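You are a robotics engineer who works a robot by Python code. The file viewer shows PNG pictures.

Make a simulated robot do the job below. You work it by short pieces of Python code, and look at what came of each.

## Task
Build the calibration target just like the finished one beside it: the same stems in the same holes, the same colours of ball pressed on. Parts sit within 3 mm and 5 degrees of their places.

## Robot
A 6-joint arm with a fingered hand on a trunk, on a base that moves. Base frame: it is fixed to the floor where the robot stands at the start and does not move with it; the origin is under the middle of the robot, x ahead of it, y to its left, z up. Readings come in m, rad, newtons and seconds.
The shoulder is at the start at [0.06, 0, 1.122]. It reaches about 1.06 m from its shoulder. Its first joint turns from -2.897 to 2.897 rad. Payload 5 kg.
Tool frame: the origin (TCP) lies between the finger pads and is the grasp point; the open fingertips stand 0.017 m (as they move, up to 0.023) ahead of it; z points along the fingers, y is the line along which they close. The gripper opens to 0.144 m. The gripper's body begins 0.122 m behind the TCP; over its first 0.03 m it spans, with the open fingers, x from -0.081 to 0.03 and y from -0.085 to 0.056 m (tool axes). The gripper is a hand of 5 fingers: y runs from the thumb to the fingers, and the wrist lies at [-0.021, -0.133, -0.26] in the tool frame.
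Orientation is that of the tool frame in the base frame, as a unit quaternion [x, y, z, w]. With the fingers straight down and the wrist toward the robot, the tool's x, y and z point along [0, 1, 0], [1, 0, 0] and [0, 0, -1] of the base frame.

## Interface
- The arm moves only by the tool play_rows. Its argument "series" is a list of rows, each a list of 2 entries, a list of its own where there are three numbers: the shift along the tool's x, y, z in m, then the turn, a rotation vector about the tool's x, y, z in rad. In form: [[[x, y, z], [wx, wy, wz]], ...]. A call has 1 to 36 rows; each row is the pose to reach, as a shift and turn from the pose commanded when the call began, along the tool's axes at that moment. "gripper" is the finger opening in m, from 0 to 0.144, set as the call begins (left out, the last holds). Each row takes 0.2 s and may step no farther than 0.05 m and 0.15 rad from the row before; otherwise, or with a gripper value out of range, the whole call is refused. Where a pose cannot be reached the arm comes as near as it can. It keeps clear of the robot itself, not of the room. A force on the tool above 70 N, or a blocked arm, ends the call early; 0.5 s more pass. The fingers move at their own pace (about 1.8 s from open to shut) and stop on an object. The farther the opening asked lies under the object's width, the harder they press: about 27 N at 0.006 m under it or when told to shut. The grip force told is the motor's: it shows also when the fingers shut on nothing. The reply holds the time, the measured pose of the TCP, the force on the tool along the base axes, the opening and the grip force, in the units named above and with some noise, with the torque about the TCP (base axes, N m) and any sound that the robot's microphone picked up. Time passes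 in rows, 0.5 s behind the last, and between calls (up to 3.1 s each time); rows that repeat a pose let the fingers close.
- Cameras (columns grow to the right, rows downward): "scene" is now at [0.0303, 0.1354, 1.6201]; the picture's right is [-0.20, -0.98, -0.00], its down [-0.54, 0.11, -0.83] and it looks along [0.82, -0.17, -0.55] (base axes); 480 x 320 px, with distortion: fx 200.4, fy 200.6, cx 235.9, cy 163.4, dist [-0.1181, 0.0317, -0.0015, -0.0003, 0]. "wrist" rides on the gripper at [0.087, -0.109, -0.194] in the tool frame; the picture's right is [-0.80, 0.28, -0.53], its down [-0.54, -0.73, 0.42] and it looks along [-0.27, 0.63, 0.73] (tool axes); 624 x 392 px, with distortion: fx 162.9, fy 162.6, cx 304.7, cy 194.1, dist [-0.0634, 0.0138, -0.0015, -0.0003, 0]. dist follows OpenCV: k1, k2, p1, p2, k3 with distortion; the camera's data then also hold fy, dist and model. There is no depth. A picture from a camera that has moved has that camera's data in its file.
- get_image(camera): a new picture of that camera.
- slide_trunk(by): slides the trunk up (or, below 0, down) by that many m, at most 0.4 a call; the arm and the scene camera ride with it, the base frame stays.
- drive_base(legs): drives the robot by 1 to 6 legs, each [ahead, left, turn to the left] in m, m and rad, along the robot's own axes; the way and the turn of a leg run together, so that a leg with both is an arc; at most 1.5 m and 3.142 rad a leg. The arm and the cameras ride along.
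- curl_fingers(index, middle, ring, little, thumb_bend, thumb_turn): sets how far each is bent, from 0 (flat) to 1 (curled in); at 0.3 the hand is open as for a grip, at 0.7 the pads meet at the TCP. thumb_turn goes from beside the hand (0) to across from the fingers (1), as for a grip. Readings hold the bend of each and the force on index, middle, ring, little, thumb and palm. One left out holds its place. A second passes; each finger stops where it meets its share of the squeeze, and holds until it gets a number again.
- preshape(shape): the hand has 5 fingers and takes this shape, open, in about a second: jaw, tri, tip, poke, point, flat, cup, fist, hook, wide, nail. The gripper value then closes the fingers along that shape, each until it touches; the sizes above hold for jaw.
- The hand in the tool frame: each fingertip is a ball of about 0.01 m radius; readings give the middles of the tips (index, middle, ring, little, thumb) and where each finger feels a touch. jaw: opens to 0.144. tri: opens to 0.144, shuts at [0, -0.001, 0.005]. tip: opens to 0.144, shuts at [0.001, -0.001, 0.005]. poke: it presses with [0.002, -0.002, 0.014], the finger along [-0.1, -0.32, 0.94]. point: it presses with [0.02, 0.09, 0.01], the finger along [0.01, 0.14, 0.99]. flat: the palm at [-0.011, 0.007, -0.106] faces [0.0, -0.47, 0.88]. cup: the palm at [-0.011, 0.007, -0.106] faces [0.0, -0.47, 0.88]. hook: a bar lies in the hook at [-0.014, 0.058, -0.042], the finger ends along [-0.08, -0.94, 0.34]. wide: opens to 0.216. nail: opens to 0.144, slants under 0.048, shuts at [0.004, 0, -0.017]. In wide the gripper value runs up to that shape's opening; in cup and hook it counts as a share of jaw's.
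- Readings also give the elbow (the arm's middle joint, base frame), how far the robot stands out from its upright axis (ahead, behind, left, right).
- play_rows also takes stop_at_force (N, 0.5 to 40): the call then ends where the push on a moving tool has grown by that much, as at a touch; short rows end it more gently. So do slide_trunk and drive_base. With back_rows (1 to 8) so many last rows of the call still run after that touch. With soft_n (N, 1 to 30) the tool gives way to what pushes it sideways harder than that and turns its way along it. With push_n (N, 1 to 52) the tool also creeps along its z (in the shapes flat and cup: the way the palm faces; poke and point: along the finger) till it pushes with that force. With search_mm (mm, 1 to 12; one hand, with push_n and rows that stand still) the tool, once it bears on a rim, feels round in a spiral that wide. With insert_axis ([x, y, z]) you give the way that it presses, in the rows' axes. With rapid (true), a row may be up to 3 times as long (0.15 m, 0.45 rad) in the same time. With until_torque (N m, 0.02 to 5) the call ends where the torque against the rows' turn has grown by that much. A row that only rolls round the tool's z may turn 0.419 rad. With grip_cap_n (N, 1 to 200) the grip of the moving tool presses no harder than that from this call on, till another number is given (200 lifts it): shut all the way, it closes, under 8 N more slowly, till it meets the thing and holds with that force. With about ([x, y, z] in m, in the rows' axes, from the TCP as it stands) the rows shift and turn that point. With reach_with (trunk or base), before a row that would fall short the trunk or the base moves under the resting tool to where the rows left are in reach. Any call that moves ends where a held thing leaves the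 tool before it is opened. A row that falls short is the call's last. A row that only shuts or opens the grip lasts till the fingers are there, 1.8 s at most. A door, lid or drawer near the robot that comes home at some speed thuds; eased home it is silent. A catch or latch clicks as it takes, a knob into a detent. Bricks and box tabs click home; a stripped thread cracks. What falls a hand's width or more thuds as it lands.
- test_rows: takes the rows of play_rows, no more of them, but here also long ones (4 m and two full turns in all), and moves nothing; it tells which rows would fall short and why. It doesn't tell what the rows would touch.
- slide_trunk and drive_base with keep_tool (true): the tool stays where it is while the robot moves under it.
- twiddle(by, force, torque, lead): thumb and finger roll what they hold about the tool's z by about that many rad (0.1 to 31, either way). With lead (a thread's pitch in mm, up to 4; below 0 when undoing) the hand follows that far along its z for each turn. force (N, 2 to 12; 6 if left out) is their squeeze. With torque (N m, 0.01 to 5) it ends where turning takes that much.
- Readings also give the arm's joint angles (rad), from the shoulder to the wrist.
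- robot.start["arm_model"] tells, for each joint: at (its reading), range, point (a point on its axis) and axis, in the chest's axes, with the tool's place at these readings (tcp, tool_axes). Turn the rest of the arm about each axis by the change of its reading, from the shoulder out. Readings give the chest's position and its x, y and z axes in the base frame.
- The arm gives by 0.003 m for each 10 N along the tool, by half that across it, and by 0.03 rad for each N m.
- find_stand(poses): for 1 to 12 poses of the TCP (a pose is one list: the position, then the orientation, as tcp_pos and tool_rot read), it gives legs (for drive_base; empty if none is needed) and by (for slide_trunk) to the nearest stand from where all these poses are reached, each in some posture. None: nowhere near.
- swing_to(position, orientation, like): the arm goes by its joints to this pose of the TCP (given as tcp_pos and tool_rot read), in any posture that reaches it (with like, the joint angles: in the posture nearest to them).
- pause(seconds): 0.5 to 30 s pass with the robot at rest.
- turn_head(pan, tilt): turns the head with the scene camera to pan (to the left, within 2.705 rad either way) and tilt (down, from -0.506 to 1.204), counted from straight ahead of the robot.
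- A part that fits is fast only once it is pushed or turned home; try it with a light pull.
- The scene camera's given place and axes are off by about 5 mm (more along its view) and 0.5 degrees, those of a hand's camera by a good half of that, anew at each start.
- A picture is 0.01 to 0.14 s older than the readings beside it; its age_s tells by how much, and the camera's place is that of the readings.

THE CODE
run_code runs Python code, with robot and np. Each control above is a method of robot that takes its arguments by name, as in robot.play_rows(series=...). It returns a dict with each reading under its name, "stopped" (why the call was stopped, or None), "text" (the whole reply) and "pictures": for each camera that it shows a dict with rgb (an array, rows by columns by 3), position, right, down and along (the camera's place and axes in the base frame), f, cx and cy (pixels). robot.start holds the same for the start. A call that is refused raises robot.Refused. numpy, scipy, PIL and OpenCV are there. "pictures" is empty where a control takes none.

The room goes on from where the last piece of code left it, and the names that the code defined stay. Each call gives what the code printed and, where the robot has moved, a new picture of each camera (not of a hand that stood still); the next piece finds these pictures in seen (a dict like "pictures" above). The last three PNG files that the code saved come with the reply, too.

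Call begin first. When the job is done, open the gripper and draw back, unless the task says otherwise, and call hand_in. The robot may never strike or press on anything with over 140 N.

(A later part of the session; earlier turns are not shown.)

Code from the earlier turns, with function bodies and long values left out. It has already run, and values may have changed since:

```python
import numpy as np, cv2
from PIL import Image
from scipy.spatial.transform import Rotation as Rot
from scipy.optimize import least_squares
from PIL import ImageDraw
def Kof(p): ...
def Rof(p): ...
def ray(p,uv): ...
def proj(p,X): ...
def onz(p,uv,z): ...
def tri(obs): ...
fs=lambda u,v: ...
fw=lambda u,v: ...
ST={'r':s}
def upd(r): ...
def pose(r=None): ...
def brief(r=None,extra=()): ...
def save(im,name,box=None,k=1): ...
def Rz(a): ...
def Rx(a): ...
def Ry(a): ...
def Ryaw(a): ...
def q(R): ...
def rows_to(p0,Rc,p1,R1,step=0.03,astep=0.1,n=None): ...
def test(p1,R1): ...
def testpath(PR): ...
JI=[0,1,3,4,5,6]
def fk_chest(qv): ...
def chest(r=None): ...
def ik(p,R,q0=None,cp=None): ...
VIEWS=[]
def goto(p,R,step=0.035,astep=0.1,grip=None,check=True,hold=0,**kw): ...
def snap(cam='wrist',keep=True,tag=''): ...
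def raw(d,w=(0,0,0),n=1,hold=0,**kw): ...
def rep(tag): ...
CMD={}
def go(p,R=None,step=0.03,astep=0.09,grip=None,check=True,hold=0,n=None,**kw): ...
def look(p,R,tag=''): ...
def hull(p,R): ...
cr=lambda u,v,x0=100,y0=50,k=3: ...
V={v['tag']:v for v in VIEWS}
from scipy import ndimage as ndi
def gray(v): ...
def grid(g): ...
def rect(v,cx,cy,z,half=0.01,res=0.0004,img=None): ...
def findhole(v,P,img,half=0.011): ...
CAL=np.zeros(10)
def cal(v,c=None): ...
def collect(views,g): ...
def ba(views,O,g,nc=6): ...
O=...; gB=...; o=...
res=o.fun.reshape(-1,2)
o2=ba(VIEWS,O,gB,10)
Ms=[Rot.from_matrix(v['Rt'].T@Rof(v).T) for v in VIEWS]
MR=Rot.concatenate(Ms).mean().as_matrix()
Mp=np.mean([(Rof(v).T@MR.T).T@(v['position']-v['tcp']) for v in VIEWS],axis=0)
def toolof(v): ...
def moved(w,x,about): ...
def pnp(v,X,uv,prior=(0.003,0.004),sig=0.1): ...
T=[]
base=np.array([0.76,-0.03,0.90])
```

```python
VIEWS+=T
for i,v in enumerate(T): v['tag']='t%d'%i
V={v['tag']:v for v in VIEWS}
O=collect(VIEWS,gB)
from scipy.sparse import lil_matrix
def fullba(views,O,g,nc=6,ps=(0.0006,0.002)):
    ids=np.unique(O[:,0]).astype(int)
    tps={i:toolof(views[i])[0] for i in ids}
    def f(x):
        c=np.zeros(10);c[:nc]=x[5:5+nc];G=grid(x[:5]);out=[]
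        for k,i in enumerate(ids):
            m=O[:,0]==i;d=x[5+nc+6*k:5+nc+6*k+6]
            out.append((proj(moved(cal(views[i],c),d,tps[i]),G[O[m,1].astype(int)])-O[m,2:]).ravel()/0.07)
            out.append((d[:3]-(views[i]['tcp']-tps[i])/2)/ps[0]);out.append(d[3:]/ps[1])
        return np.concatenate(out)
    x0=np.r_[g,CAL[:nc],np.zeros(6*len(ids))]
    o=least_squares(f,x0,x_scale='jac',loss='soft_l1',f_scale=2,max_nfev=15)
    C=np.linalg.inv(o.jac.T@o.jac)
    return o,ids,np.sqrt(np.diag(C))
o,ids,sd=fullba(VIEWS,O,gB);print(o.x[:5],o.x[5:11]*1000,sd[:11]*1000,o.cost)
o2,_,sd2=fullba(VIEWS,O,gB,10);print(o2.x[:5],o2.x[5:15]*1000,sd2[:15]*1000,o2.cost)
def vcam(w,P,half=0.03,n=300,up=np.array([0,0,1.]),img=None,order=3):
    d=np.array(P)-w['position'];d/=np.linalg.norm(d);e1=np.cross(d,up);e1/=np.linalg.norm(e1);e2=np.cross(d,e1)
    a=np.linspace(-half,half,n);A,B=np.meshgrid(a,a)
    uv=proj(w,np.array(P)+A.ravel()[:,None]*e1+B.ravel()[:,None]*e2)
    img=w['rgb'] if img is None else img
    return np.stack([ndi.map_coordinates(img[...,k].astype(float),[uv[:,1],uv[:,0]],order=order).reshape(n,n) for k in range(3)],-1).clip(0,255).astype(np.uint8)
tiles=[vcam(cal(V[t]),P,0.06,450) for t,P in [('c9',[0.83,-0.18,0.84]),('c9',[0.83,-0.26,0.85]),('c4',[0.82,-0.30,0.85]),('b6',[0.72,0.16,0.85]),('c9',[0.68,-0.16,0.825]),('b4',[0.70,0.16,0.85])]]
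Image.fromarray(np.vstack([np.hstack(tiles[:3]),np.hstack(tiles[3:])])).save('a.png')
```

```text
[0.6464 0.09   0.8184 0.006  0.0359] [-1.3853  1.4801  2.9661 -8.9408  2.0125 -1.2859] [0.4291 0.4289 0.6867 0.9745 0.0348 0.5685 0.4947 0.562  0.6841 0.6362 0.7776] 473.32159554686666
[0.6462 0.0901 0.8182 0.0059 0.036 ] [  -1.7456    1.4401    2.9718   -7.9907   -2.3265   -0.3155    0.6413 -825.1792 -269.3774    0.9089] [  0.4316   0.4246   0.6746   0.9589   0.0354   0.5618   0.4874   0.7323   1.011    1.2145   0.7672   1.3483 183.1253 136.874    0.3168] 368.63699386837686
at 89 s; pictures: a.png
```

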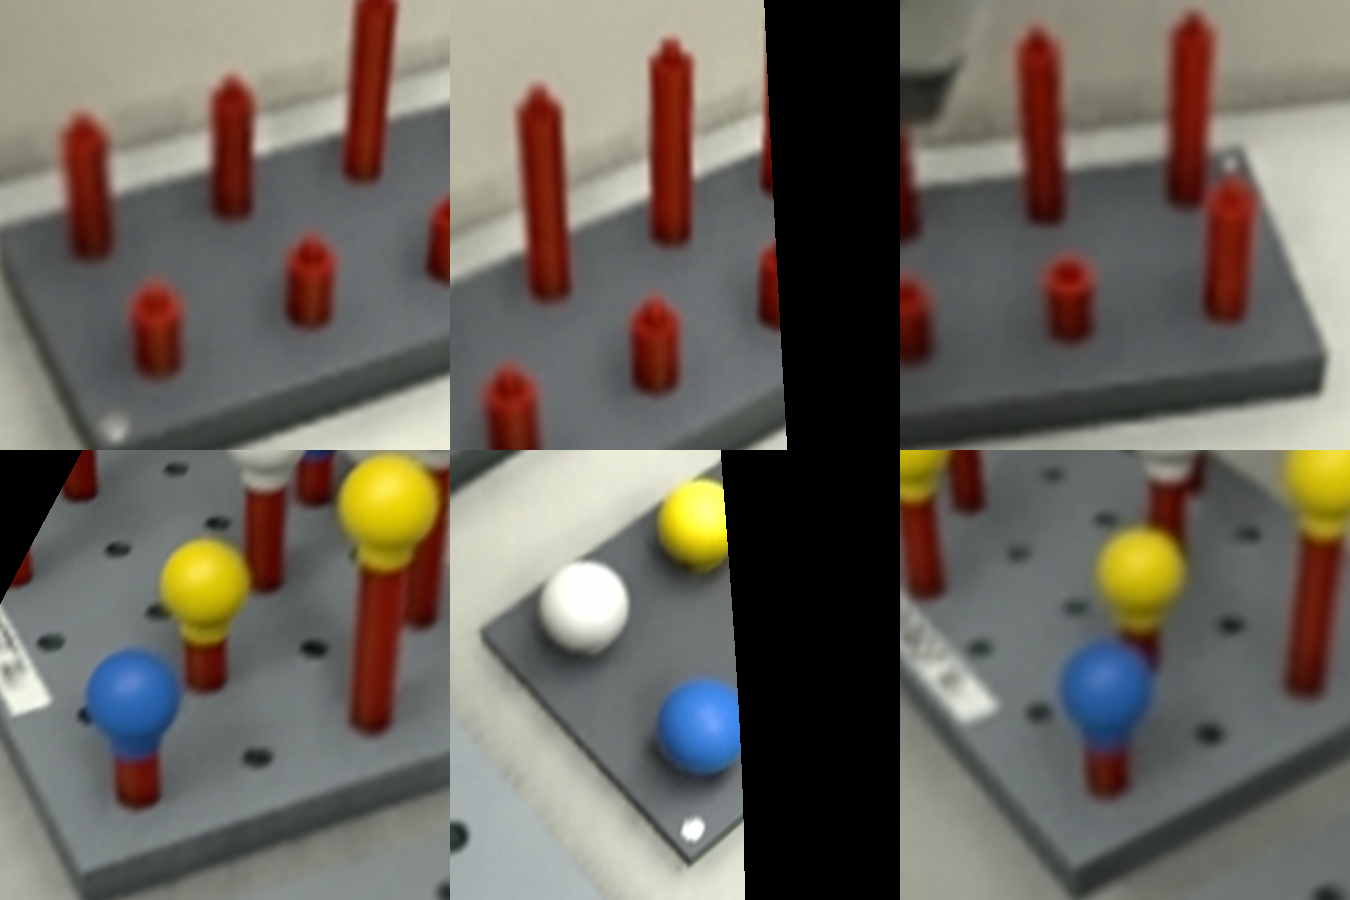

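```python
gB=o2.x[:5].copy();CAL[:]=o2.x[5:15]
for k,i in enumerate(ids):
    VIEWS[i]['w']=moved(cal(VIEWS[i]),o2.x[15+6*k:21+6*k],toolof(VIEWS[i])[0]); VIEWS[i]['nh']=int((O[:,0]==i).sum())
from scipy.special import erf
from scipy.spatial import ConvexHull
TH=np.linspace(0,2*np.pi,28,endpoint=False)
def frame(a):
    a=np.array(a,float);a/=np.linalg.norm(a);e1=np.cross(a,[0.3,0.9,0.1]);e1/=np.linalg.norm(e1);return a,e1,np.cross(a,e1)
def cylpts(P,a,r,h0,h1):
    a,e1,e2=frame(a);c=r*(np.cos(TH)[:,None]*e1+np.sin(TH)[:,None]*e2)
    return np.vstack([P+a*h0+c,P+a*h1+c])
def sphpts(w,P,r):
    d=P-w['position'];L=np.linalg.norm(d);a,e1,e2=frame(d)
    return P-a*r*r/L+r*np.sqrt(1-r*r/L/L)*(np.cos(TH)[:,None]*e1+np.sin(TH)[:,None]*e2)
def sdf(w,pts,U):
    uv=proj(w,pts);E=ConvexHull(uv).equations
    return (U@E[:,:2].T+E[:,2]).max(1)
def soft(d,sg): return 0.5*(1-erf(d/(sg*np.sqrt(2))))
def redness(rgb):
    a=rgb.astype(float);return a[...,0]-a[...,1]
# hand mask (static, from image variance)
G=np.stack([gray(v) for v in VIEWS[:22]])
HM=np.zeros(G.shape[1:],np.uint8)
cv2.fillPoly(HM,[np.array([(297,214),(322,180),(350,145),(375,143),(460,180),(525,217),(624,205),(624,392),(510,392),(485,330),(440,312),(392,245),(330,274),(310,265),(286,256),(287,235),(312,235),(320,212),(305,224)],np.int32)],1)
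HM=HM>0
def win(w,pts,m=4):
    uv=proj(w,pts);x0,y0=np.floor(uv.min(0)-m).astype(int);x1,y1=np.ceil(uv.max(0)+m).astype(int)
    if x0<0 or y0<0 or x1>=w['rgb'].shape[1] or y1>=w['rgb'].shape[0]: return None
    X,Y=np.meshgrid(np.arange(x0,x1+1),np.arange(y0,y1+1));return np.c_[X.ravel(),Y.ravel()]
def stem_sdf(w,P,L,U,a=(0,0,1.),r=0.006,rs=0.0025,hs=0.005):
    return np.minimum(sdf(w,cylpts(P,a,r,0,L),U),sdf(w,cylpts(P,a,rs,L-0.001,L+hs),U))
# rough init by triangulation
W={v['tag']:v['w'] for v in VIEWS if 'w' in v}
b4=[(468,497),(477,556),(487,619),(497,688),(508,762),(514,500),(523,553),(533,610),(546,671),(558,732)]
b2=[(501,338),(513,382),(528,427),(543,478),(559,528),(550,337),(565,378),(579,422),(594,469),(610,517)]
S_init=[]
for a,b in zip(b4,b2):
    X,e=tri([(W['c4'],cr(*a)),(W['c2'],cr(*b))]);print(X,np.round(e,2));S_init.append(X)
c4=[(248,477),(248,566),(249,665),(251,777),(253,904),(344,486),(348,562),(354,646),(362,737),(371,839)]
c2=[(313,332),(321,386),(331,445),(342,509),(355,579),(387,333),(397,383),(409,437),(422,495),(437,559)]
c8=[(378,645),(375,719),(373,794),(371,868),(368,943),(460,634),(458,702),(456,770),(455,838),(453,906)]
B_init=[]
for a,b,c_ in zip(c4,c2,c8):
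    X,e=tri([(W['c4'],cr(*a)),(W['c2'],cr(*b)),(W['c8'],cr(*c_))]);print(X,np.round(e,2));B_init.append(X)
```

```text
[ 0.8115 -0.1529  0.8202] [0.23 0.19]
[ 0.8114 -0.1976  0.8215] [0.46 0.36]
[ 0.8134 -0.2408  0.8218] [0.18 0.14]
[ 0.8155 -0.2853  0.8201] [0.28 0.21]
[ 0.815  -0.3286  0.8225] [0.39 0.29]
[ 0.8605 -0.1507  0.8222] [0.12 0.1 ]
[ 0.8646 -0.1938  0.8197] [0.29 0.24]
[ 0.8653 -0.2386  0.8197] [0.21 0.17]
[ 0.8647 -0.284   0.8222] [0.14 0.11]
[ 0.8674 -0.3268  0.8208] [0.46 0.36]
[ 0.6652 -0.1581  0.8218] [0.4  0.14 0.19]
[ 0.6664 -0.202   0.8221] [0.09 0.07 0.12]
[ 0.6678 -0.246   0.8225] [0.2  0.08 0.19]
[ 0.6694 -0.2899  0.822 ] [0.25 0.2  0.27]
[ 0.671  -0.3342  0.8207] [0.42 0.2  0.27]
[ 0.7151 -0.1566  0.8226] [0.2  0.1  0.08]
[ 0.7161 -0.2003  0.8226] [0.27 0.07 0.19]
[ 0.7175 -0.2441  0.8224] [0.36 0.17 0.11]
[ 0.7191 -0.2877  0.8224] [0.39 0.17 0.23]
[ 0.721  -0.3325  0.8209] [0.53 0.19 0.27]
at 89 s; pictures: none, as the robot has not moved
```

```python
def chan(rgb,col):
    a=rgb.astype(float)
    if col=='b': return a[...,2]-a[...,0]
    if col=='y': return (a[...,0]+a[...,1])/2-a[...,2]
    if col=='r': return a[...,0]-a[...,1]
    return a.mean(2)
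def fitball(w,P,col,r=0.011,mask=HM,free_r=False,extra=None):
    P=np.array(P,float);U=win(w,sphpts(w,P,r),4)
    if U is None: return None
    d0=sdf(w,sphpts(w,P,r),U);keep=d0<3
    if mask is not None:
        bad=mask[U[:,1],U[:,0]]
        if bad[d0<1].mean()>0.05: return None
        keep&=~bad
    U=U[keep];I=chan(w['rgb'],col)[U[:,1],U[:,0]]
    a,e1,e2=frame(P-w['position'])
    def f(x,ret=False):
        Q=P+e1*x[0]+e2*x[1];rr=r+(x[2] if free_r else 0)
        al=soft(sdf(w,sphpts(w,Q,rr),U),0.8)
        u=(U-proj(w,Q))/8
        A=np.c_[al,al*u[:,0],al*u[:,1],al*(u**2).sum(1),1-al]
        if col=='w': A=np.c_[A,(1-al)*u[:,0],(1-al)*u[:,1]]
        c=np.linalg.lstsq(A,I,rcond=None)[0]
        if ret: return Q,rr,c
        return A@c-I
    o=least_squares(f,np.zeros(3),x_scale=1e-3,diff_step=None,loss='soft_l1',f_scale=8)
    Q,rr,c=f(o.x,True)
    return proj(w,Q)[0],rr,np.sqrt((o.fun**2).mean())/max(abs(c[0]-c[4]),1),c[0]-c[4]
BC='bbbwwwyyyy'
OB=[]
for i,v in enumerate(VIEWS):
    if 'w' not in v: continue
    for j,P in enumerate(B_init):
        if (P-v['w']['position'])@v['w']['along']<0.1 or np.linalg.norm(P-v['w']['position'])>0.5: continue
        o_=fitball(v['w'],P,BC[j],free_r=True)
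        if o_ is not None: OB.append((i,j,*o_[0],*o_[1:]))
OB=np.array(OB)
for j in range(10):
    m=OB[:,1]==j;print(j,m.sum(),np.median(OB[m,4]).round(5),np.percentile(OB[m,5],[10,50,90]).round(3))
    m&=OB[:,5]<0.08
    X,e=tri([(VIEWS[int(o_[0])]['w'],o_[2:4]) for o_ in OB[m]]);print('   ',m.sum(),X,np.median(e).round(2),np.max(e).round(2))
```

```text
0 29 0.01179 [0.039 0.051 0.059]
    29 [ 0.6653 -0.158   0.8216] 0.11 0.47
1 14 0.01202 [0.036 0.043 0.058]
    14 [ 0.6665 -0.2017  0.8221] 0.08 0.19
2 10 0.01215 [0.034 0.038 0.049]
    10 [ 0.668  -0.2455  0.8218] 0.1 0.23
3 8 0.01206 [0.034 0.048 0.082]
    7 [ 0.6694 -0.2891  0.8208] 0.55 0.99
4 8 0.01209 [0.025 0.052 0.11 ]
    5 [ 0.6702 -0.3335  0.8241] 0.09 0.16
5 31 0.01235 [0.035 0.042 0.086]
    26 [ 0.7152 -0.1561  0.8218] 0.11 0.29
6 29 0.01195 [0.046 0.098 0.107]
    12 [ 0.7165 -0.2003  0.8227] 0.1 0.22
7 10 0.01202 [0.044 0.06  0.09 ]
    8 [ 0.7177 -0.2441  0.8231] 0.11 0.26
8 8 0.01208 [0.052 0.066 0.092]
    5 [ 0.7191 -0.2879  0.8232] 0.13 0.18
9 8 0.01213 [0.052 0.061 0.103]
    5 [ 0.7205 -0.3319  0.8227] 0.1 0.12
at 89 s; pictures: none, as the robot has not moved
```

```python
def gridfit(X,nr=2,nc=5):
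    def g(x):
        ca,sa=np.cos(x[2]),np.sin(x[2]);L=np.array([[r_*x[4],-c_*x[3]] for r_ in range(nr) for c_ in range(nc)])
        return np.c_[x[0]+ca*L[:,0]-sa*L[:,1],x[1]+sa*L[:,0]+ca*L[:,1]]
    o=least_squares(lambda x:(g(x)-X[:,:2]).ravel(),[X[0,0],X[0,1],0.03,0.044,0.05]);print(o.x,(o.fun.reshape(-1,2)*1000).round(1).tolist());return g(o.x)
BX=[]
for j in range(10):
    m=(OB[:,1]==j)&(OB[:,5]<0.11)
    ob=[(VIEWS[int(o_[0])]['w'],o_[2:4]) for o_ in OB[m]]
    o_=least_squares(lambda x:np.concatenate([proj(w,[x[0],x[1],0.8222])[0]-uv for w,uv in ob]),B_init[j][:2],loss='soft_l1',f_scale=0.2,x_scale=1e-3);BX.append(np.r_[o_.x,0.8222])
BX=np.array(BX);BALL=np.c_[gridfit(BX),np.full(10,0.8222)]
def stem_res(w,U,I,P,L,a=(0,0,1.),r=0.006,rs=0.0025,hs=0.005,sg=0.8):
    a=np.array(a,float);a=a/np.linalg.norm(a)
    al=soft(stem_sdf(w,P,L,U,a,r,rs,hs),sg)
    top=soft(sdf(w,cylpts(P,a,r,L-1e-5,L),U),sg)
    e=proj(w,[P,P+a*L]);t=e[1]-e[0];nt=np.linalg.norm(t);t/=nt
    u=((U-e[0])@np.array([-t[1],t[0]]))/5;vv=((U-e[0])@t)/max(nt,8)
    A=np.c_[al,top,al*u,al*vv,1-al]
    A=np.vstack([A,[[0,0,1.0,0,0],[0,0,0,1.0,0]]])
    c=np.linalg.lstsq(A,np.r_[I,0,0],rcond=None)[0]
    return (A@c)[:-2]-I
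def prep_stem(w,P,L,others=(),a=(0,0,1.),mask=HM):
    U=win(w,cylpts(P,a,0.006,0,L+0.005),4)
    if U is None: return None
    d=stem_sdf(w,P,L,U,a);keep=d<3.5
    if mask is not None:
        bad=mask[U[:,1],U[:,0]]
        if bad[d<1].mean()>0.3: return None
        keep&=~bad
    for Q,LQ in others:
        keep&=stem_sdf(w,Q,LQ,U)>2.5
    if (keep&(d<0)).sum()<15: return None
    U=U[keep];return U,redness(w['rgb'])[U[:,1],U[:,0]]
SL=[0.02]*4+[0.04]*3+[0.06]*3
SP=[np.r_[X[:2],0.8205] for X in S_init]
for rep_ in range(2):
  out=[]
  for j in range(10):
    D=[]
    for v in VIEWS[:26]:
        w=v['w']
        if v['nh']<15 or (SP[j]-w['position'])@w['along']<0.1 or np.linalg.norm(SP[j]-w['position'])>0.5: continue
        d=prep_stem(w,SP[j],SL[j],[(SP[k],SL[k]) for k in range(10) if k!=j and np.linalg.norm(SP[k]-SP[j])<0.075])
        if d is not None: D.append((w,*d))
    f=lambda x:np.concatenate([stem_res(w,U,I,x[:3],x[3],r=x[4]) for w,U,I in D])
    o_=least_squares(f,np.r_[SP[j],SL[j],0.006],x_scale=1e-3,loss='soft_l1',f_scale=8,max_nfev=15)
    SP[j]=o_.x[:3];SL[j]=o_.x[3]
    if rep_: print(j,len(D),o_.x.round(5),'top',round(o_.x[2]+o_.x[3],4),np.sqrt((o_.fun**2).mean()).round(1))
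STEM=gridfit(np.array(SP))
```

```text
[ 0.6652 -0.1577  0.0311  0.044   0.0501] [[-0.0, 0.1], [0.0, 0.0], [-0.0, -0.1], [0.0, -0.7], [-0.0, 0.3], [0.1, -0.1], [0.0, 0.2], [-0.0, 0.1], [-0.1, 0.1], [-0.0, 0.1]]
0 18 [ 0.81   -0.153   0.821   0.0172  0.0067] top 0.8382 5.3
1 18 [ 0.8116 -0.197   0.8199  0.0181  0.0064] top 0.838 5.7
2 17 [ 0.8129 -0.241   0.8196  0.0187  0.0063] top 0.8383 5.7
3 8 [ 0.8144 -0.2849  0.8202  0.0179  0.0064] top 0.8381 5.6
4 7 [ 0.816  -0.329   0.82    0.0378  0.006 ] top 0.8578 6.0
5 16 [ 0.8597 -0.1515  0.8206  0.038   0.006 ] top 0.8585 4.8
6 18 [ 0.8611 -0.1954  0.8203  0.0383  0.0059] top 0.8586 4.7
7 14 [ 0.8629 -0.2395  0.8205  0.0578  0.0059] top 0.8782 5.2
8 12 [ 0.8644 -0.2833  0.8204  0.0576  0.0059] top 0.878 5.3
9 5 [ 0.8659 -0.3273  0.8205  0.0574  0.0058] top 0.8779 5.4
[ 0.81   -0.1531  0.0343  0.044   0.0498] [[-0.1, -0.1], [-0.1, -0.0], [0.1, -0.1], [0.1, -0.1], [0.0, -0.0], [0.1, 0.1], [0.2, 0.0], [-0.1, 0.1], [-0.1, 0.0], [-0.1, 0.0]]
at 89 s; pictures: none, as the robot has not moved
```

```python
HB=grid(gB).reshape(6,4,3)
# A: rough from two free holes
h1,_=tri([(W['b3'],cr(370,310)),(W['a2'],cr(457,777)),(W['s4'],cr(418,693,100,0))]);h2,_=tri([(W['b3'],cr(475,310)),(W['a2'],cr(551,719)),(W['s4'],cr(510,691,100,0))]);print(h1,h2)
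yawA=np.arctan2(*(h2-h1)[[1,0]]);gA=np.array([0,0,0.8182,yawA,0.036]);gA[:2]=h1[:2]-grid(gA).reshape(6,4,3)[5,1,:2]
PAT={(0,0):(0,'w'),(0,3):(1,'y'),(1,1):(2,'b'),(2,0):(1,'y'),(2,3):(0,'b'),(3,2):(1,'w'),(4,1):(0,'y'),(4,3):(2,'w'),(5,0):(0,'b'),(5,2):(2,'y')}
for it in range(2):
    ob=[]
    for t in ['s2','s3','s4','a1','a2','a3','b1','b2','b3','b4','c7','c8','c9','t0']:
        w=W[t];img=gray(w)
        for j,P in enumerate(grid(gA)):
            if (j//4,j%4) in PAT: continue
            uv=findhole(w,P,img,half=0.007)
            if uv is not None: ob.append((w,j,uv))
    o_=least_squares(lambda x:np.concatenate([proj(w,grid(x)[j])[0]-uv for w,j,uv in ob]),gA,loss='soft_l1',f_scale=0.2,x_scale=1e-3);gA=o_.x;print(len(ob),gA,np.median(abs(o_.fun)))
HA=grid(gA).reshape(6,4,3);LEN=[0.018,0.038,0.058]
for (c_,r_),(l,col) in PAT.items():
    P=HA[c_,r_]+[0,0,LEN[l]+0.015];ob=[]
    for t in ['s2','s3','s4','a1','a2','a3','b1','b2','b3','b4','c7','c8','c9','t0']:
        o_=fitball(W[t],P,col,r=0.012)
        if o_ is not None and o_[2]<0.14: ob.append((W[t],o_[0]))
    o_=least_squares(lambda x:np.concatenate([proj(w,x)[0]-uv for w,uv in ob]),P,loss='soft_l1',f_scale=0.2,x_scale=1e-3)
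    print((c_,r_),l,col,len(ob),((o_.x-HA[c_,r_])*1000).round(1),np.median(abs(o_.fun)).round(2))
def overlay(w,name,box,k,polys=(),pts=()):
    x0,y0,x1,y1=[int(a) for a in box];im=Image.fromarray(w['rgb']).crop((x0,y0,x1,y1)).resize(((x1-x0)*k,(y1-y0)*k),Image.BICUBIC);d=ImageDraw.Draw(im)
    T_=lambda uv:[((u-x0+.5)*k-.5,(v-y0+.5)*k-.5) for u,v in uv]
    for P in polys:
        uv=proj(w,P);h=ConvexHull(uv).vertices;d.line(T_(uv[np.r_[h,h[0]]]),fill=(0,255,0))
    for P in pts:
        (u,v),=T_(proj(w,P));d.ellipse((u-2,v-2,u+2,v+2),outline=(255,0,255))
    if name: im.save(name)
    return im
def model_plate(w,H):
    L=[]
    for (c_,r_),(l,col) in PAT.items():
        L+=[cylpts(H[c_,r_],(0,0,1),0.006,0,LEN[l]),sphpts(w,H[c_,r_]+[0,0,LEN[l]+0.015],0.012)]
    return L
overlay(W['b3'],'a.png',(160,45,290,175),7,model_plate(W['b3'],HA),HA.reshape(-1,3))
overlay(W['a1'],'b.png',(190,170,320,330),6,model_plate(W['a1'],HA),HA.reshape(-1,3));
```

```text
[0.7276 0.1565 0.8184] [0.7998 0.1582 0.8175]
135 [0.686  0.3346 0.8183 0.0307 0.0359] 0.10134255000814107
134 [0.686  0.3346 0.8183 0.0307 0.0359] 0.10023411156839757
(0, 0) 0 w 11 [-0.2 -0.4 36.9] 0.11
(0, 3) 1 y 12 [ 0.4  0.2 55.6] 0.07
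(1, 1) 2 b 13 [ 0.3  0.2 75.7] 0.08
(2, 0) 1 y 10 [-0.1 -0.2 56.3] 0.05
(2, 3) 0 b 10 [-0.3  0.1 35.9] 0.06
(3, 2) 1 w 12 [ 0.2 -0.9 56.9] 0.07
(4, 1) 0 y 13 [ 0.2 -0.4 36.3] 0.05
(4, 3) 2 w 8 [-1.  -1.7 77.5] 0.11
(5, 0) 0 b 14 [-0.1 -0.3 36.2] 0.08
(5, 2) 2 y 13 [ 0.5 -0.5 75.9] 0.08
at 89 s; pictures: a.png, b.png
```

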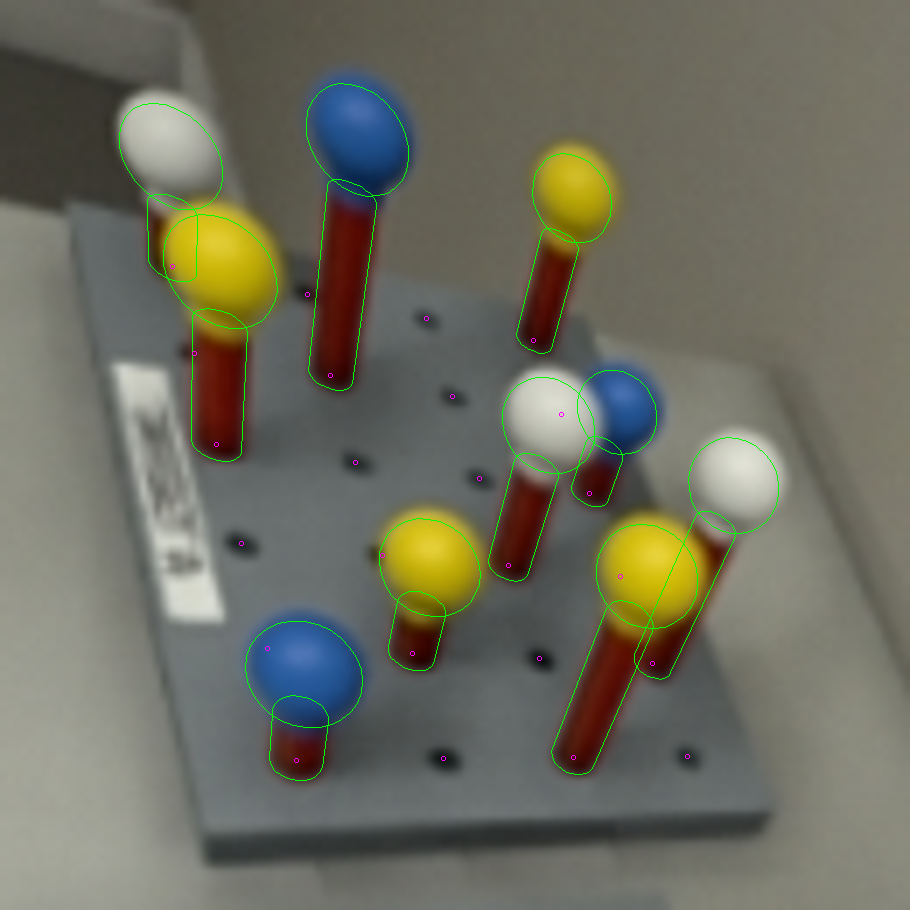

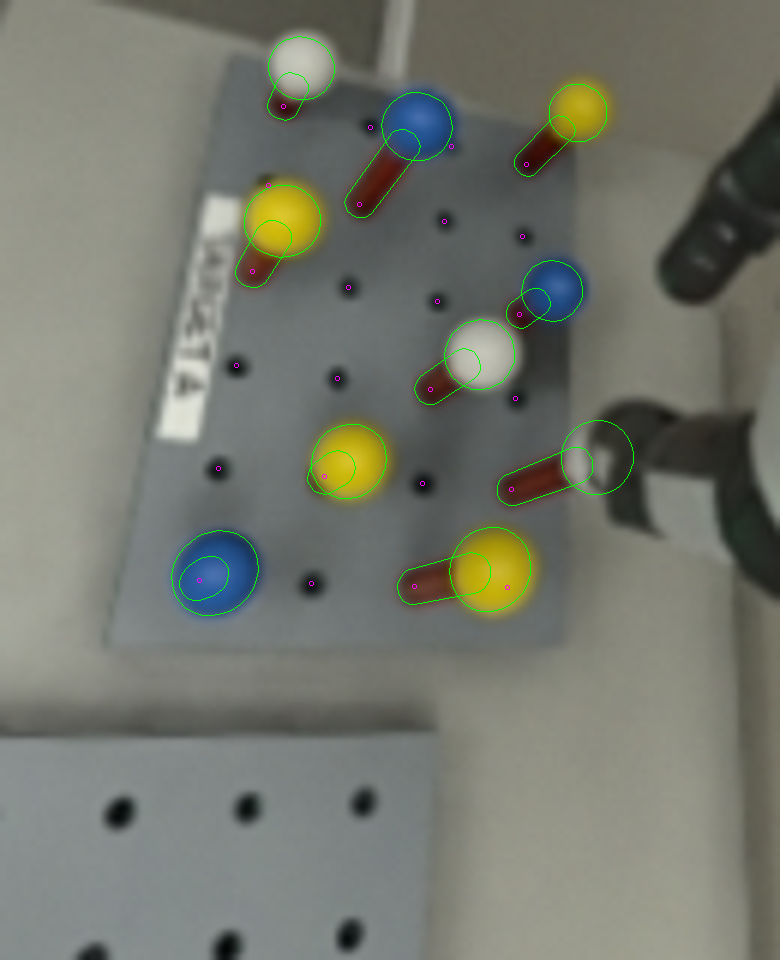

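```python
print('table corners',tri([(W['a2'],cr(562,436)),(W['b3'],cr(510,138)),(W['s4'],cr(585,497,100,0))]),tri([(W['a2'],cr(108,527)),(W['b3'],cr(39,40)),(W['s4'],cr(226,434,100,0))]))
print('back edge',onz(W['c4'],[cr(497,250),cr(530,440),cr(605,800),cr(645,1000)],0.805),onz(W['c8'],[cr(680,150),cr(684,600),cr(680,980)],0.805))
print('front edge',onz(W['c2'],[cr(178,100),cr(208,600),cr(255,980)],0.805))
print('skirt',onz(W['a2'],[cr(264,115),cr(362,467)],0.0),onz(W['a2'],[cr(272,90),cr(378,462)],0.08))
c,Rc=chest();print(c)
def Rl(yaw,lean): return Rz(yaw-90)@Ry(-lean)@Ryaw(90)
PP=[[0.866,-0.327,0.87],[0.866,-0.327,0.94],[0.86,-0.15,0.85],[0.81,-0.153,0.835],[0.67,-0.333,0.826],[0.665,-0.158,0.826],[0.646,-0.09,0.835],[0.646,0.09,0.835],[0.646,0.09,0.95],[0.754,0.09,0.9]]
for cp in ([0.168,-0.079,1.042],[0.19,-0.3,1.042],[0.19,-0.4,1.042],[0.19,-0.3,0.98]):
  for lean in (0,25):
    qq=np.array([0.3,0.4,0,1.8,0.4,1.2,-2.4]);Q=[]
    for p in PP:
        qq,e=ik(np.array(p),Rl(90,lean),qq,cp);Q.append(np.r_[qq[JI],e])
    Q=np.array(Q);print(cp,lean,Q.min(0).round(2),Q.max(0).round(2))
```

```text
table corners (array([0.9025, 0.3737, 0.8111]), [0.5410810512539089, 0.1531865769204692, 0.5529261327496079]) (array([0.5808, 0.3687, 0.7991]), [0.1643607343506842, 0.15809726641008048, 0.12498496994527275])
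back edge [[ 0.9152  0.1641  0.805 ]
 [ 0.9171 -0.0785  0.805 ]
 [ 0.93   -0.393   0.805 ]
 [ 0.9321 -0.5253  0.805 ]] [[ 0.9071  0.2875  0.805 ]
 [ 0.9245 -0.1554  0.805 ]
 [ 0.9346 -0.4929  0.805 ]]
front edge [[ 0.5882  0.0707  0.805 ]
 [ 0.5982 -0.3268  0.805 ]
 [ 0.6052 -0.5046  0.805 ]]
skirt [[0.8527 1.8044 0.    ]
 [0.893  0.6601 0.    ]] [[0.8725 1.8124 0.08  ]
 [0.9112 0.6375 0.08  ]]
[ 0.1686 -0.0793  1.0427]
[0.168, -0.079, 1.042] 0 [-0.08  1.25 -1.74 -0.82  2.38 -3.33  0.  ] [ 0.67  2.55  0.28 -0.32  3.14 -2.32  0.4 ]
[0.168, -0.079, 1.042] 25 [-0.11 -0.19  1.16  0.26  0.71 -3.41  0.  ] [ 0.83  0.8   2.47  1.23  1.68 -2.53  0.  ]
[0.19, -0.3, 1.042] 0 [-0.55  0.21  1.19  0.08  0.78 -2.72  0.  ] [ 0.36  0.76  2.17  0.77  1.76 -1.75  0.  ]
[0.19, -0.3, 1.042] 25 [-0.7  -0.    1.69  0.53  0.3  -3.28  0.  ] [ 0.47  0.49  2.51  1.75  1.26 -1.82  0.  ]
[0.19, -0.4, 1.042] 0 [-0.71  0.3   1.28  0.18  0.72 -2.57  0.  ] [ 0.15  0.73  2.11  0.75  1.61 -1.54  0.  ]
[0.19, -0.4, 1.042] 25 [-0.86  0.1   1.74  0.43  0.16 -3.17  0.  ] [ 0.2   0.48  2.45  1.64  1.09 -1.38  0.  ]
[0.19, -0.3, 0.98] 0 [-0.55  0.12  1.1   0.01  0.88 -2.68  0.  ] [ 0.36  0.7   2.14  0.62  1.91 -1.66  0.  ]
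[0.19, -0.3, 0.98] 25 [-0.7  -0.13  1.61  0.44  0.31 -3.14  0.  ] [ 0.47  0.41  2.47  1.12  1.36 -1.59  0.  ]
at 89 s; pictures: none, as the robot has not moved
```

```python
go([0.72,-0.03,1.05],Ryaw(70))
for p,R in [([0.66,0.05,1.22],Rl(90,-10)),([0.62,0.08,1.25],Rl(90,0)),([0.62,0.12,1.22],Rl(90,0))]:
    print(testpath([(p,R)]),hull(np.array(p),R),ik(np.array(p),R)[0].round(2))
```

```text
every row is in reach minz 1.201 maxx 0.796 [ 0.01  0.16  0.    1.29 -0.16  2.28 -2.23]
every row is in reach minz 1.231 maxx 0.711 [-0.06 -0.06  0.    1.45 -0.05  2.07 -2.11]
every row is in reach minz 1.201 maxx 0.711 [-0.16 -0.07  0.    1.54  0.03  1.9  -1.99]
at 90 s; pictures: scene, wrist
```

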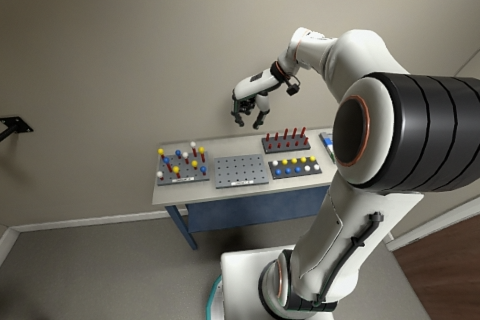

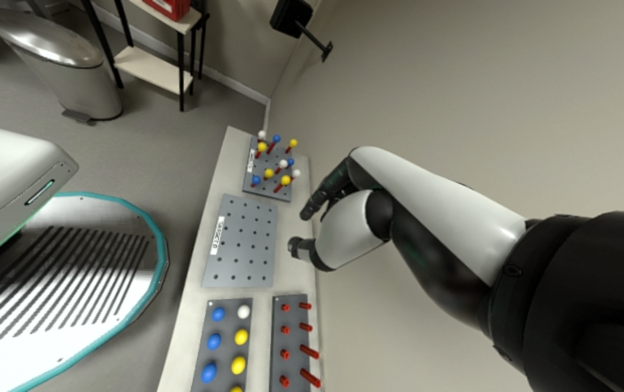

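```python
go([0.62,0.12,1.25],Rl(90,-10))
upd(robot.turn_head(pan=0.05,tilt=0.5))
def toolview(p,half=0.13,cz=-0.08,res=0.0003,axis='x',off=0.0):
    tp,R=pose();a=np.arange(-half,half,res);A,B=np.meshgrid(a,a+cz)
    L=np.c_[np.full(A.size,off),-A.ravel(),B.ravel()] if axis=='x' else np.c_[A.ravel(),np.full(A.size,off),B.ravel()]
    uv=proj(p,L@R.T+tp)
    im=np.stack([ndi.map_coordinates(p['rgb'][...,k].astype(float),[uv[:,1],uv[:,0]],order=3).reshape(A.shape) for k in range(3)],-1).clip(0,255)
    im=(255*(im/255)**0.7).astype(np.uint8)
    I=Image.fromarray(im);d=ImageDraw.Draw(I)
    for t in np.arange(-0.24,0.2,0.02):
        u=(t+half)/res;d.line((u,0,u,len(a)),fill=(0,160,0) if abs(t)>1e-6 else (255,0,0));d.text((u+2,2),'%d'%round((-t if axis=='x' else t)*1000))
        v=(t-cz+half)/res;d.line((0,v,len(a),v),fill=(0,160,0) if abs(t)>1e-6 else (255,0,0));d.text((2,v+2),'%d'%round(t*1000))
    for f in ST['r']['fingertips']:
        u=((-f[1] if axis=='x' else f[0])+half)/res;v=(f[2]-cz+half)/res;rr=0.01/res;d.ellipse((u-rr,v-rr,u+rr,v+rr),outline=(255,255,0))
    return I
p=snap('scene',keep=False);toolview(p).save('a.png');print(pose()[1].T@(p['position']-pose()[0]))
for g in (0.024,0.012,0.0):
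    r=raw([0,0,0],hold=3,gripper=g);print(g,r['finger_gap'],r['fingertips'],r['gripper_force'],r['finger forces'])
p=snap('scene',keep=False);toolview(p).save('b.png')
```

```text
[ 0.4616 -0.0397 -0.2189]
0.024 0.0217 [[-0.0006, 0.0203, 0.0056], [-0.0123, -0.0046, -0.0671], [-0.035, -0.0097, -0.0798], [-0.0523, -0.0126, -0.0886], [0.0001, -0.0234, 0.0036]] 0.1 [0.0, 0.1, 0.0, 0.0, 0.0, 0.0]
0.012 0.0115 [[0.0, 0.0152, 0.0054], [-0.0123, -0.0046, -0.0671], [-0.035, -0.0097, -0.0798], [-0.0523, -0.0126, -0.0886], [-0.0016, -0.0178, 0.0038]] 0.2 [0.0, 0.1, 0.0, 0.1, 0.1, 0.1]
0.0 0.0 [[0.0024, 0.0059, 0.0058], [-0.0122, -0.0041, -0.0801], [-0.0355, -0.0088, -0.0902], [-0.0513, -0.0087, -0.0973], [-0.0006, -0.0086, 0.004]] 26.9 [0.1, 0.0, 0.0, 0.0, 0.0, 0.0]
at 99 s; pictures: scene, wrist, a.png, b.png
```

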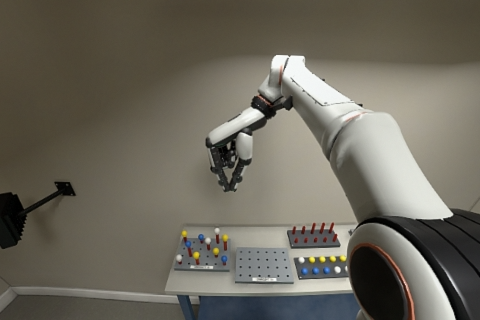

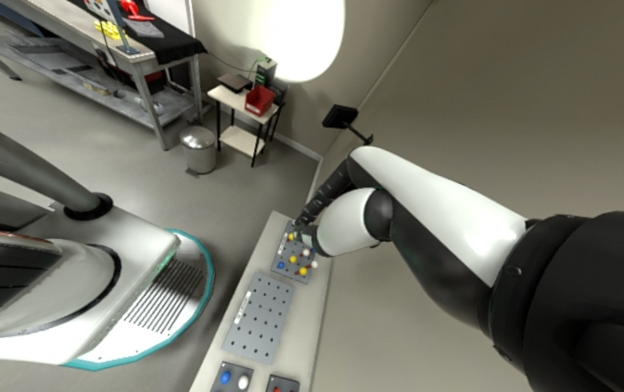

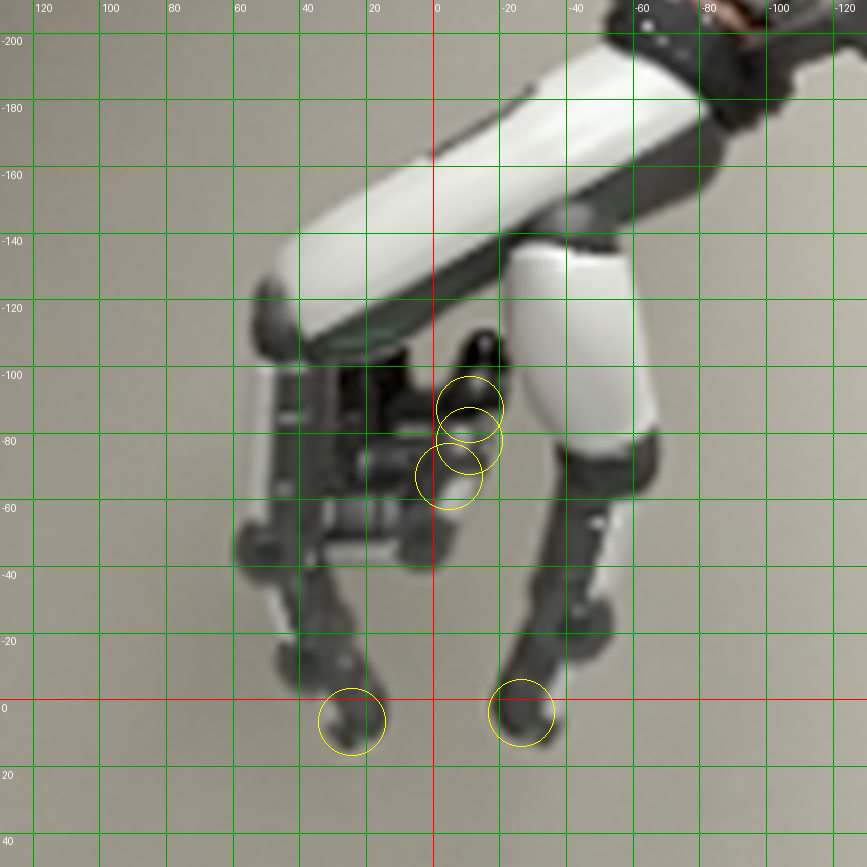

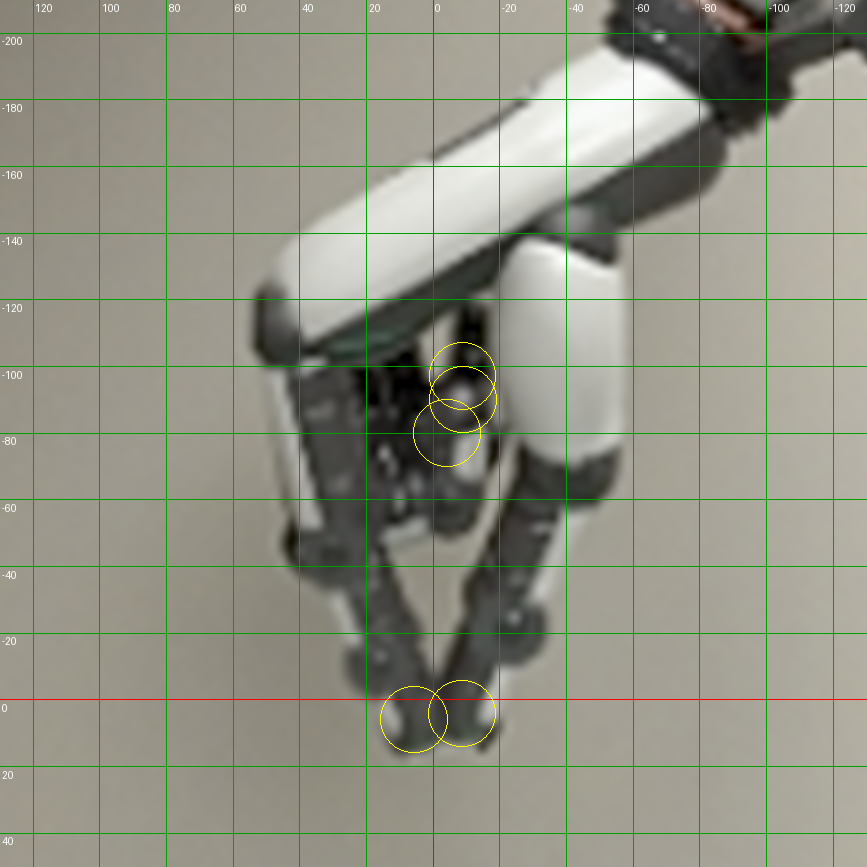

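```python
raw([0,0,0],hold=3,gripper=0.024)
go([0.70,0.0,1.05],Rl(80,0))
def ikseq(PP,R,cp):
    Q=[]
    for p in PP:
        qq,e=ik(np.array(p),R,np.array([0.2,0.4,0,1.9,0.6,1.0,-2.4]),cp);Q.append(np.r_[qq[JI],e])
    return np.array(Q)
PS=[[0.866,-0.327,0.87],[0.866,-0.327,0.93],[0.86,-0.15,0.85],[0.816,-0.329,0.85],[0.81,-0.153,0.835],[0.646,-0.09,0.835],[0.646,0.09,0.835],[0.646,0.09,0.92],[0.754,0.09,0.9]]
PB=[[0.67,-0.333,0.826],[0.72,-0.333,0.826],[0.665,-0.158,0.826],[0.646,-0.09,0.855],[0.646,0.09,0.855],[0.646,0.09,0.93],[0.754,0.09,0.9]]
for cp in ([0.17,-0.2,0.98],[0.17,-0.3,0.98],[0.12,-0.25,0.98],[0.12,-0.25,0.92],[0.15,-0.25,0.92]):
    Q=ikseq(PS,Rl(90,28),cp);print(cp,'stem',Q.min(0).round(2),Q.max(0).round(2))
    Q=ikseq(PB,Rl(90,15),cp);print(cp,'ball',Q.min(0).round(2),Q.max(0).round(2))
```

```text
[0.17, -0.2, 0.98] stem [-0.46 -0.18  1.46  0.41  0.45 -3.08  0.  ] [ 0.5   0.53  2.48  1.25  1.48 -2.11  0.  ]
[0.17, -0.2, 0.98] ball [-0.4  -0.06  1.82  0.31  0.73 -3.04  0.  ] [ 0.59  0.37  2.28  0.75  1.44 -1.97  0.  ]
[0.17, -0.3, 0.98] stem [-0.69 -0.1   1.61  0.51  0.28 -2.96  0.  ] [ 0.32  0.43  2.45  1.27  1.3  -1.75  0.  ]
[0.17, -0.3, 0.98] ball [-0.61 -0.02  1.68  0.45  0.6  -2.89  0.  ] [ 0.4   0.34  2.26  0.72  1.27 -1.7   0.  ]
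[0.12, -0.25, 0.98] stem [-0.52  0.01  1.34  0.43  0.42 -2.95  0.  ] [ 0.38  0.6   2.33  1.19  1.42 -2.03  0.  ]
[0.12, -0.25, 0.98] ball [-0.46  0.09  1.59  0.38  0.72 -2.91  0.  ] [ 0.45  0.42  2.13  0.7   1.37 -1.88  0.  ]
[0.12, -0.25, 0.92] stem [-0.52 -0.1   1.24  0.36  0.49 -2.88  0.  ] [ 0.38  0.55  2.27  0.84  1.54 -1.85  0.  ]
[0.12, -0.25, 0.92] ball [-0.46  0.01  1.5   0.3   0.83 -2.86  0.  ] [ 0.45  0.36  2.06  0.54  1.49 -1.8   0.  ]
[0.15, -0.25, 0.92] stem [-0.56 -0.18  1.37  0.37  0.46 -2.92  0.  ] [ 0.4   0.47  2.36  0.84  1.52 -1.8   0.  ]
[0.15, -0.25, 0.92] ball [-0.49 -0.08  1.61  0.3   0.8  -2.89  0.  ] [ 0.48  0.28  2.15  0.55  1.48 -1.76  0.  ]
at 103 s; pictures: scene, wrist
```

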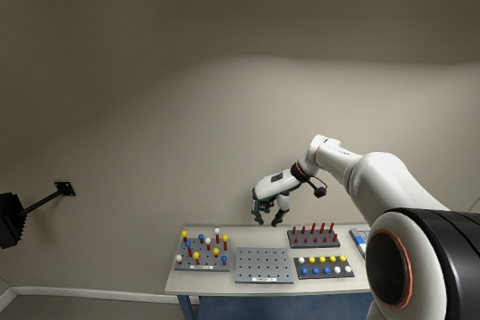

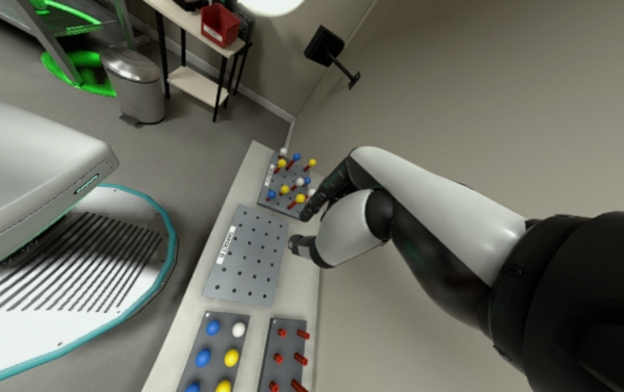

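```python
r=upd(robot.drive_base(legs=[[-0.04,-0.19,0]]));brief(extra=['robot x, y, heading','chest position'])
r=upd(robot.slide_trunk(by=-0.11,keep_tool=True));brief(extra=['robot x, y, heading','chest position'])
upd(robot.turn_head(pan=0.0,tilt=0.75))
CMD['p'],CMD['R']=pose()
YB=np.degrees(gB[3]);YR=2.0
RS=Rl(90+1,28)
v=look([0.74,-0.1,0.93],RS,'d1')
def locate(v,g=None,mask=None,skip=()):
    w=cal(v);G=grid(gB)
    for it in range(2):
        img=gray(v);X=[];U=[]
        for j,P in enumerate(G):
            if (j//4,j%4) in skip: continue
            d=P-w['position']
            if d@w['along']<0.08 or np.linalg.norm(d)>0.5: continue
            uv=findhole(w,P,img,half=0.011 if it==0 else 0.006)
            if uv is not None: X.append(P);U.append(uv)
        x,w,e=pnp(v,np.array(X),np.array(U))
    return x,w,e,len(X)
x,w,e,n=locate(v);print((x*1000).round(1),e,n)
```

```text
{'t': 104.7, 'stopped': None, 'tcp_pos': [0.6597, -0.1932, 1.0515], 'tool_rot': [0.088, 0.996, 0.001, 0.001], 'contact_force': [-0.7, 0.1, -0.5], 'ft_torque': [-0.06, 0.02, 0.0], 'finger_gap': 0.0207, 'gripper_force': 0.2, 'finger forces': [0.0, 0.0, 0.0, 0.0, 0.0, 0.0], 'robot x, y, heading': [0.1269, -0.2742, -0.003], 'chest position': [0.1271, -0.2709, 1.0427]}
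{'t': 107.1, 'stopped': None, 'tcp_pos': [0.6595, -0.1937, 1.0518], 'tool_rot': [0.088, 0.996, 0.0, 0.001], 'contact_force': [-0.4, 0.7, -1.3], 'ft_torque': [0.01, 0.05, -0.01], 'finger_gap': 0.0207, 'gripper_force': 0.1, 'finger forces': [0.0, 0.0, 0.0, 0.0, 0.0, 0.1], 'robot x, y, heading': [0.1268, -0.2744, -0.003], 'chest position': [0.1274, -0.2719, 0.9321]}
d1 [-1.7  0.6 -0.3] [ 0.4  8.  -2.9] [-0.091, 0.052, 0.0, 1.894, 0.578, 1.021, -2.398]
[-0.7 -0.7  1.8 -3.  -2.9  0.4] 0.0423800158172079 24
at 110 s; pictures: scene, wrist
```

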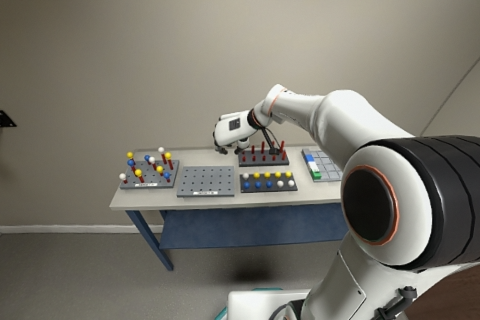

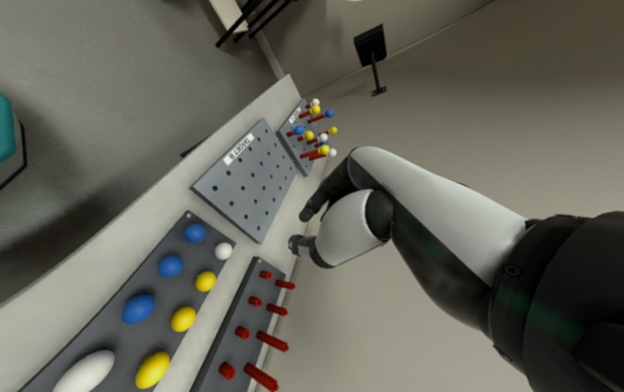

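```python
PINCH=np.array([0,-0.0014,0.0046]);ZR=0.8203
STEM3=np.c_[STEM,np.full(10,ZR)];SLEN=[0.018]*4+[0.038]*3+[0.058]*3
RACK=set(range(10));TRAY=set(range(10));PLACED={};BALLED={}
HM2=HM.copy().astype(np.uint8);cv2.circle(HM2,(300,228),19,1,-1);HM2=HM2>0
def occl(w,P,rad=0.004):
    """is point P hidden by stems/balls standing on plate B?"""
    uv=proj(w,P)
    for (c_,r_),l in PLACED.items():
        H=HB[c_,r_]
        if np.linalg.norm(H-P)>0.15: continue
        px=rad/np.linalg.norm(P-w['position'])*163+2
        if sdf(w,cylpts(H,(0,0,1),0.006,0,l+0.005),uv)[0]<px: return True
        if (c_,r_) in BALLED and sdf(w,sphpts(w,H+[0,0,l+0.018],0.012),uv)[0]<px: return True
    return False
EXTRA=[]
def marks(w,first,useballs=True,mask=None):
    mask=HM2 if mask is None else mask
    img=gray(w);X=[];U=[];S=[]
    md=ndi.binary_dilation(mask,iterations=3)
    for P in list(HB.reshape(-1,3))+list(HA[5,[1,3]])+list(HA[4,[0,2]])+list(HA[3,[0]])+list(EXTRA):
        d=P-w['position'];L=np.linalg.norm(d)
        if d@w['along']<0.35*L or L>0.5: continue
        u=proj(w,P)[0]
        if not(5<u[0]<618 and 5<u[1]<386) or md[int(u[1]),int(u[0])] or occl(w,P): continue
        uv=findhole(w,P,img,half=0.009 if first else 0.006)
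        if uv is not None: X.append(P);U.append(uv);S.append(0.08)
    if useballs:
        for j in TRAY:
            P=BALL[j];d=P-w['position'];L=np.linalg.norm(d)
            if BC[j]=='w' or d@w['along']<0.45*L or L>0.4: continue
            o_=fitball(w,P,BC[j],r=0.012,mask=mask)
            if o_ is not None and o_[2]<0.13: X.append(P);U.append(o_[0]);S.append(0.2)
    return np.array(X),np.array(U),np.array(S)
def locate(v,**kw):
    w=cal(v)
    for it in range(2):
        X,U,S=marks(w,it==0,**kw)
        w0=cal(v);tp,Rt=toolof(v);pm=(v['tcp']-tp)/2
        f=lambda x:np.r_[((proj(moved(w0,x,tp),X)-U)/S[:,None]).ravel(),(x[:3]-pm)/0.0015,x[3:]/0.003]
        o=least_squares(f,np.zeros(6),x_scale=1e-3,loss='soft_l1',f_scale=1.5);x=o.x;w=moved(w0,x,tp)
    v['w']=w;v['P']=tp+x[:3];v['R']=Rot.from_rotvec(x[3:]).as_matrix()@Rt;v['n']=len(X);v['e']=np.median(abs(o.fun[:-6]));v['x']=x
    v['sd']=np.sqrt(np.diag(np.linalg.inv(o.jac.T@o.jac)))[:3];v['marks']=(X,U,S);v['tips']=np.array(ST['r']['fingertips'])
    return v
ALL=[]
def see(wait=0.5,**kw):
    if wait: upd(robot.pause(seconds=wait))
    v=locate(snap(keep=False),**kw);ALL.append(v);return v
def sync(v,g=1.0,gr=None):
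    gr=g if gr is None else gr
    CMD['p']=CMD['p']+g*(v['P']-CMD['p'])
    CMD['R']=Rot.from_rotvec(gr*Rot.from_matrix(v['R']@CMD['R'].T).as_rotvec()).as_matrix()@CMD['R']
def servo(Pt,R,pt=None,tol=0.0005,tolz=0.001,n=8,verbose=True,move_first=True,**kw):
    pt=PINCH if pt is None else pt;Pt=np.array(Pt,float)
    for i in range(n):
        if i or move_first:
            r=go(Pt-R@pt,R,check=(i==0),**kw)
            if r['stopped']: return see()
        v=see();e=v['P']+v['R']@pt-Pt;er=Rot.from_matrix(v['R']@R.T).as_rotvec()
        ok=np.linalg.norm(e[:2])<tol and abs(e[2])<tolz and np.linalg.norm(er)<0.012
        if verbose and (ok or i==0 or i==n-1): print(' servo',i,(e*1000).round(1),(er*1000).round(0),'n',v['n'],'e',v['e'].round(2),'sd',(v['sd']*1000).round(2),'corr',(v['x'][:3]*1000).round(1))
        if ok: sync(v,0.3,0.3);return v
        if i<n-1: sync(v,0.85 if i==0 else 0.6,0.8 if i==0 else 0.2)
    return v
def zoom(v,name=None,polys=(),pts=(),k=8,box=(255,185,345,275),gam=0.75):
    w=dict(v.get('w',v));w['rgb']=(255*(v['rgb']/255.)**gam).astype(np.uint8);return overlay(w,name,box,k,polys,pts)
def tipsph(v): return [sphpts(v['w'],v['P']+v['R']@v['tips'][i],0.01) for i in (0,4)]
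def rackmodel(v): return [cylpts(STEM3[j],(0,0,1),0.006,0,SLEN[j]) for j in RACK]
go([0.79,-0.153,0.92],RS,grip=0.027)
v=servo(STEM3[0]+[0,0,0.05],RS,tol=0.001)
zoom(v,'a.png',tipsph(v)+rackmodel(v),box=(230,170,350,290),k=7);brief(extra=['fingertips','joint angles'])
```

```text
servo 0 [-2.6 -1.1 -0.2] [ 1.  1. -2.] n 31 e 0.54 sd [0.08 0.07 0.16] corr [-0.2  0.5  0.8]
 servo 1 [0.3 0.3 0.6] [ 2.  1. -1.] n 29 e 0.38 sd [0.08 0.07 0.15] corr [-0.5 -1.5 -0. ]
{'t': 114.0, 'stopped': None, 'tcp_pos': [0.8076, -0.1506, 0.8746], 'tool_rot': [-0.008, 0.971, 0.003, 0.241], 'contact_force': [-0.3, 0.0, -0.4], 'ft_torque': [-0.01, -0.03, 0.02], 'finger_gap': 0.0242, 'gripper_force': 0.1, 'finger forces': [0.0, 0.1, 0.1, 0.1, 0.1, 0.1], 'fingertips': [[0.0012, 0.0229, 0.0063], [-0.0126, -0.0055, -0.0666], [-0.0351, -0.0099, -0.0792], [-0.0513, -0.0125, -0.0881], [0.0003, -0.025, 0.0049]], 'joint angles': [0.021, 0.279, 0.0, 1.751, 0.634, 1.051, -2.583]}
at 114 s; pictures: scene, wrist, a.png
```

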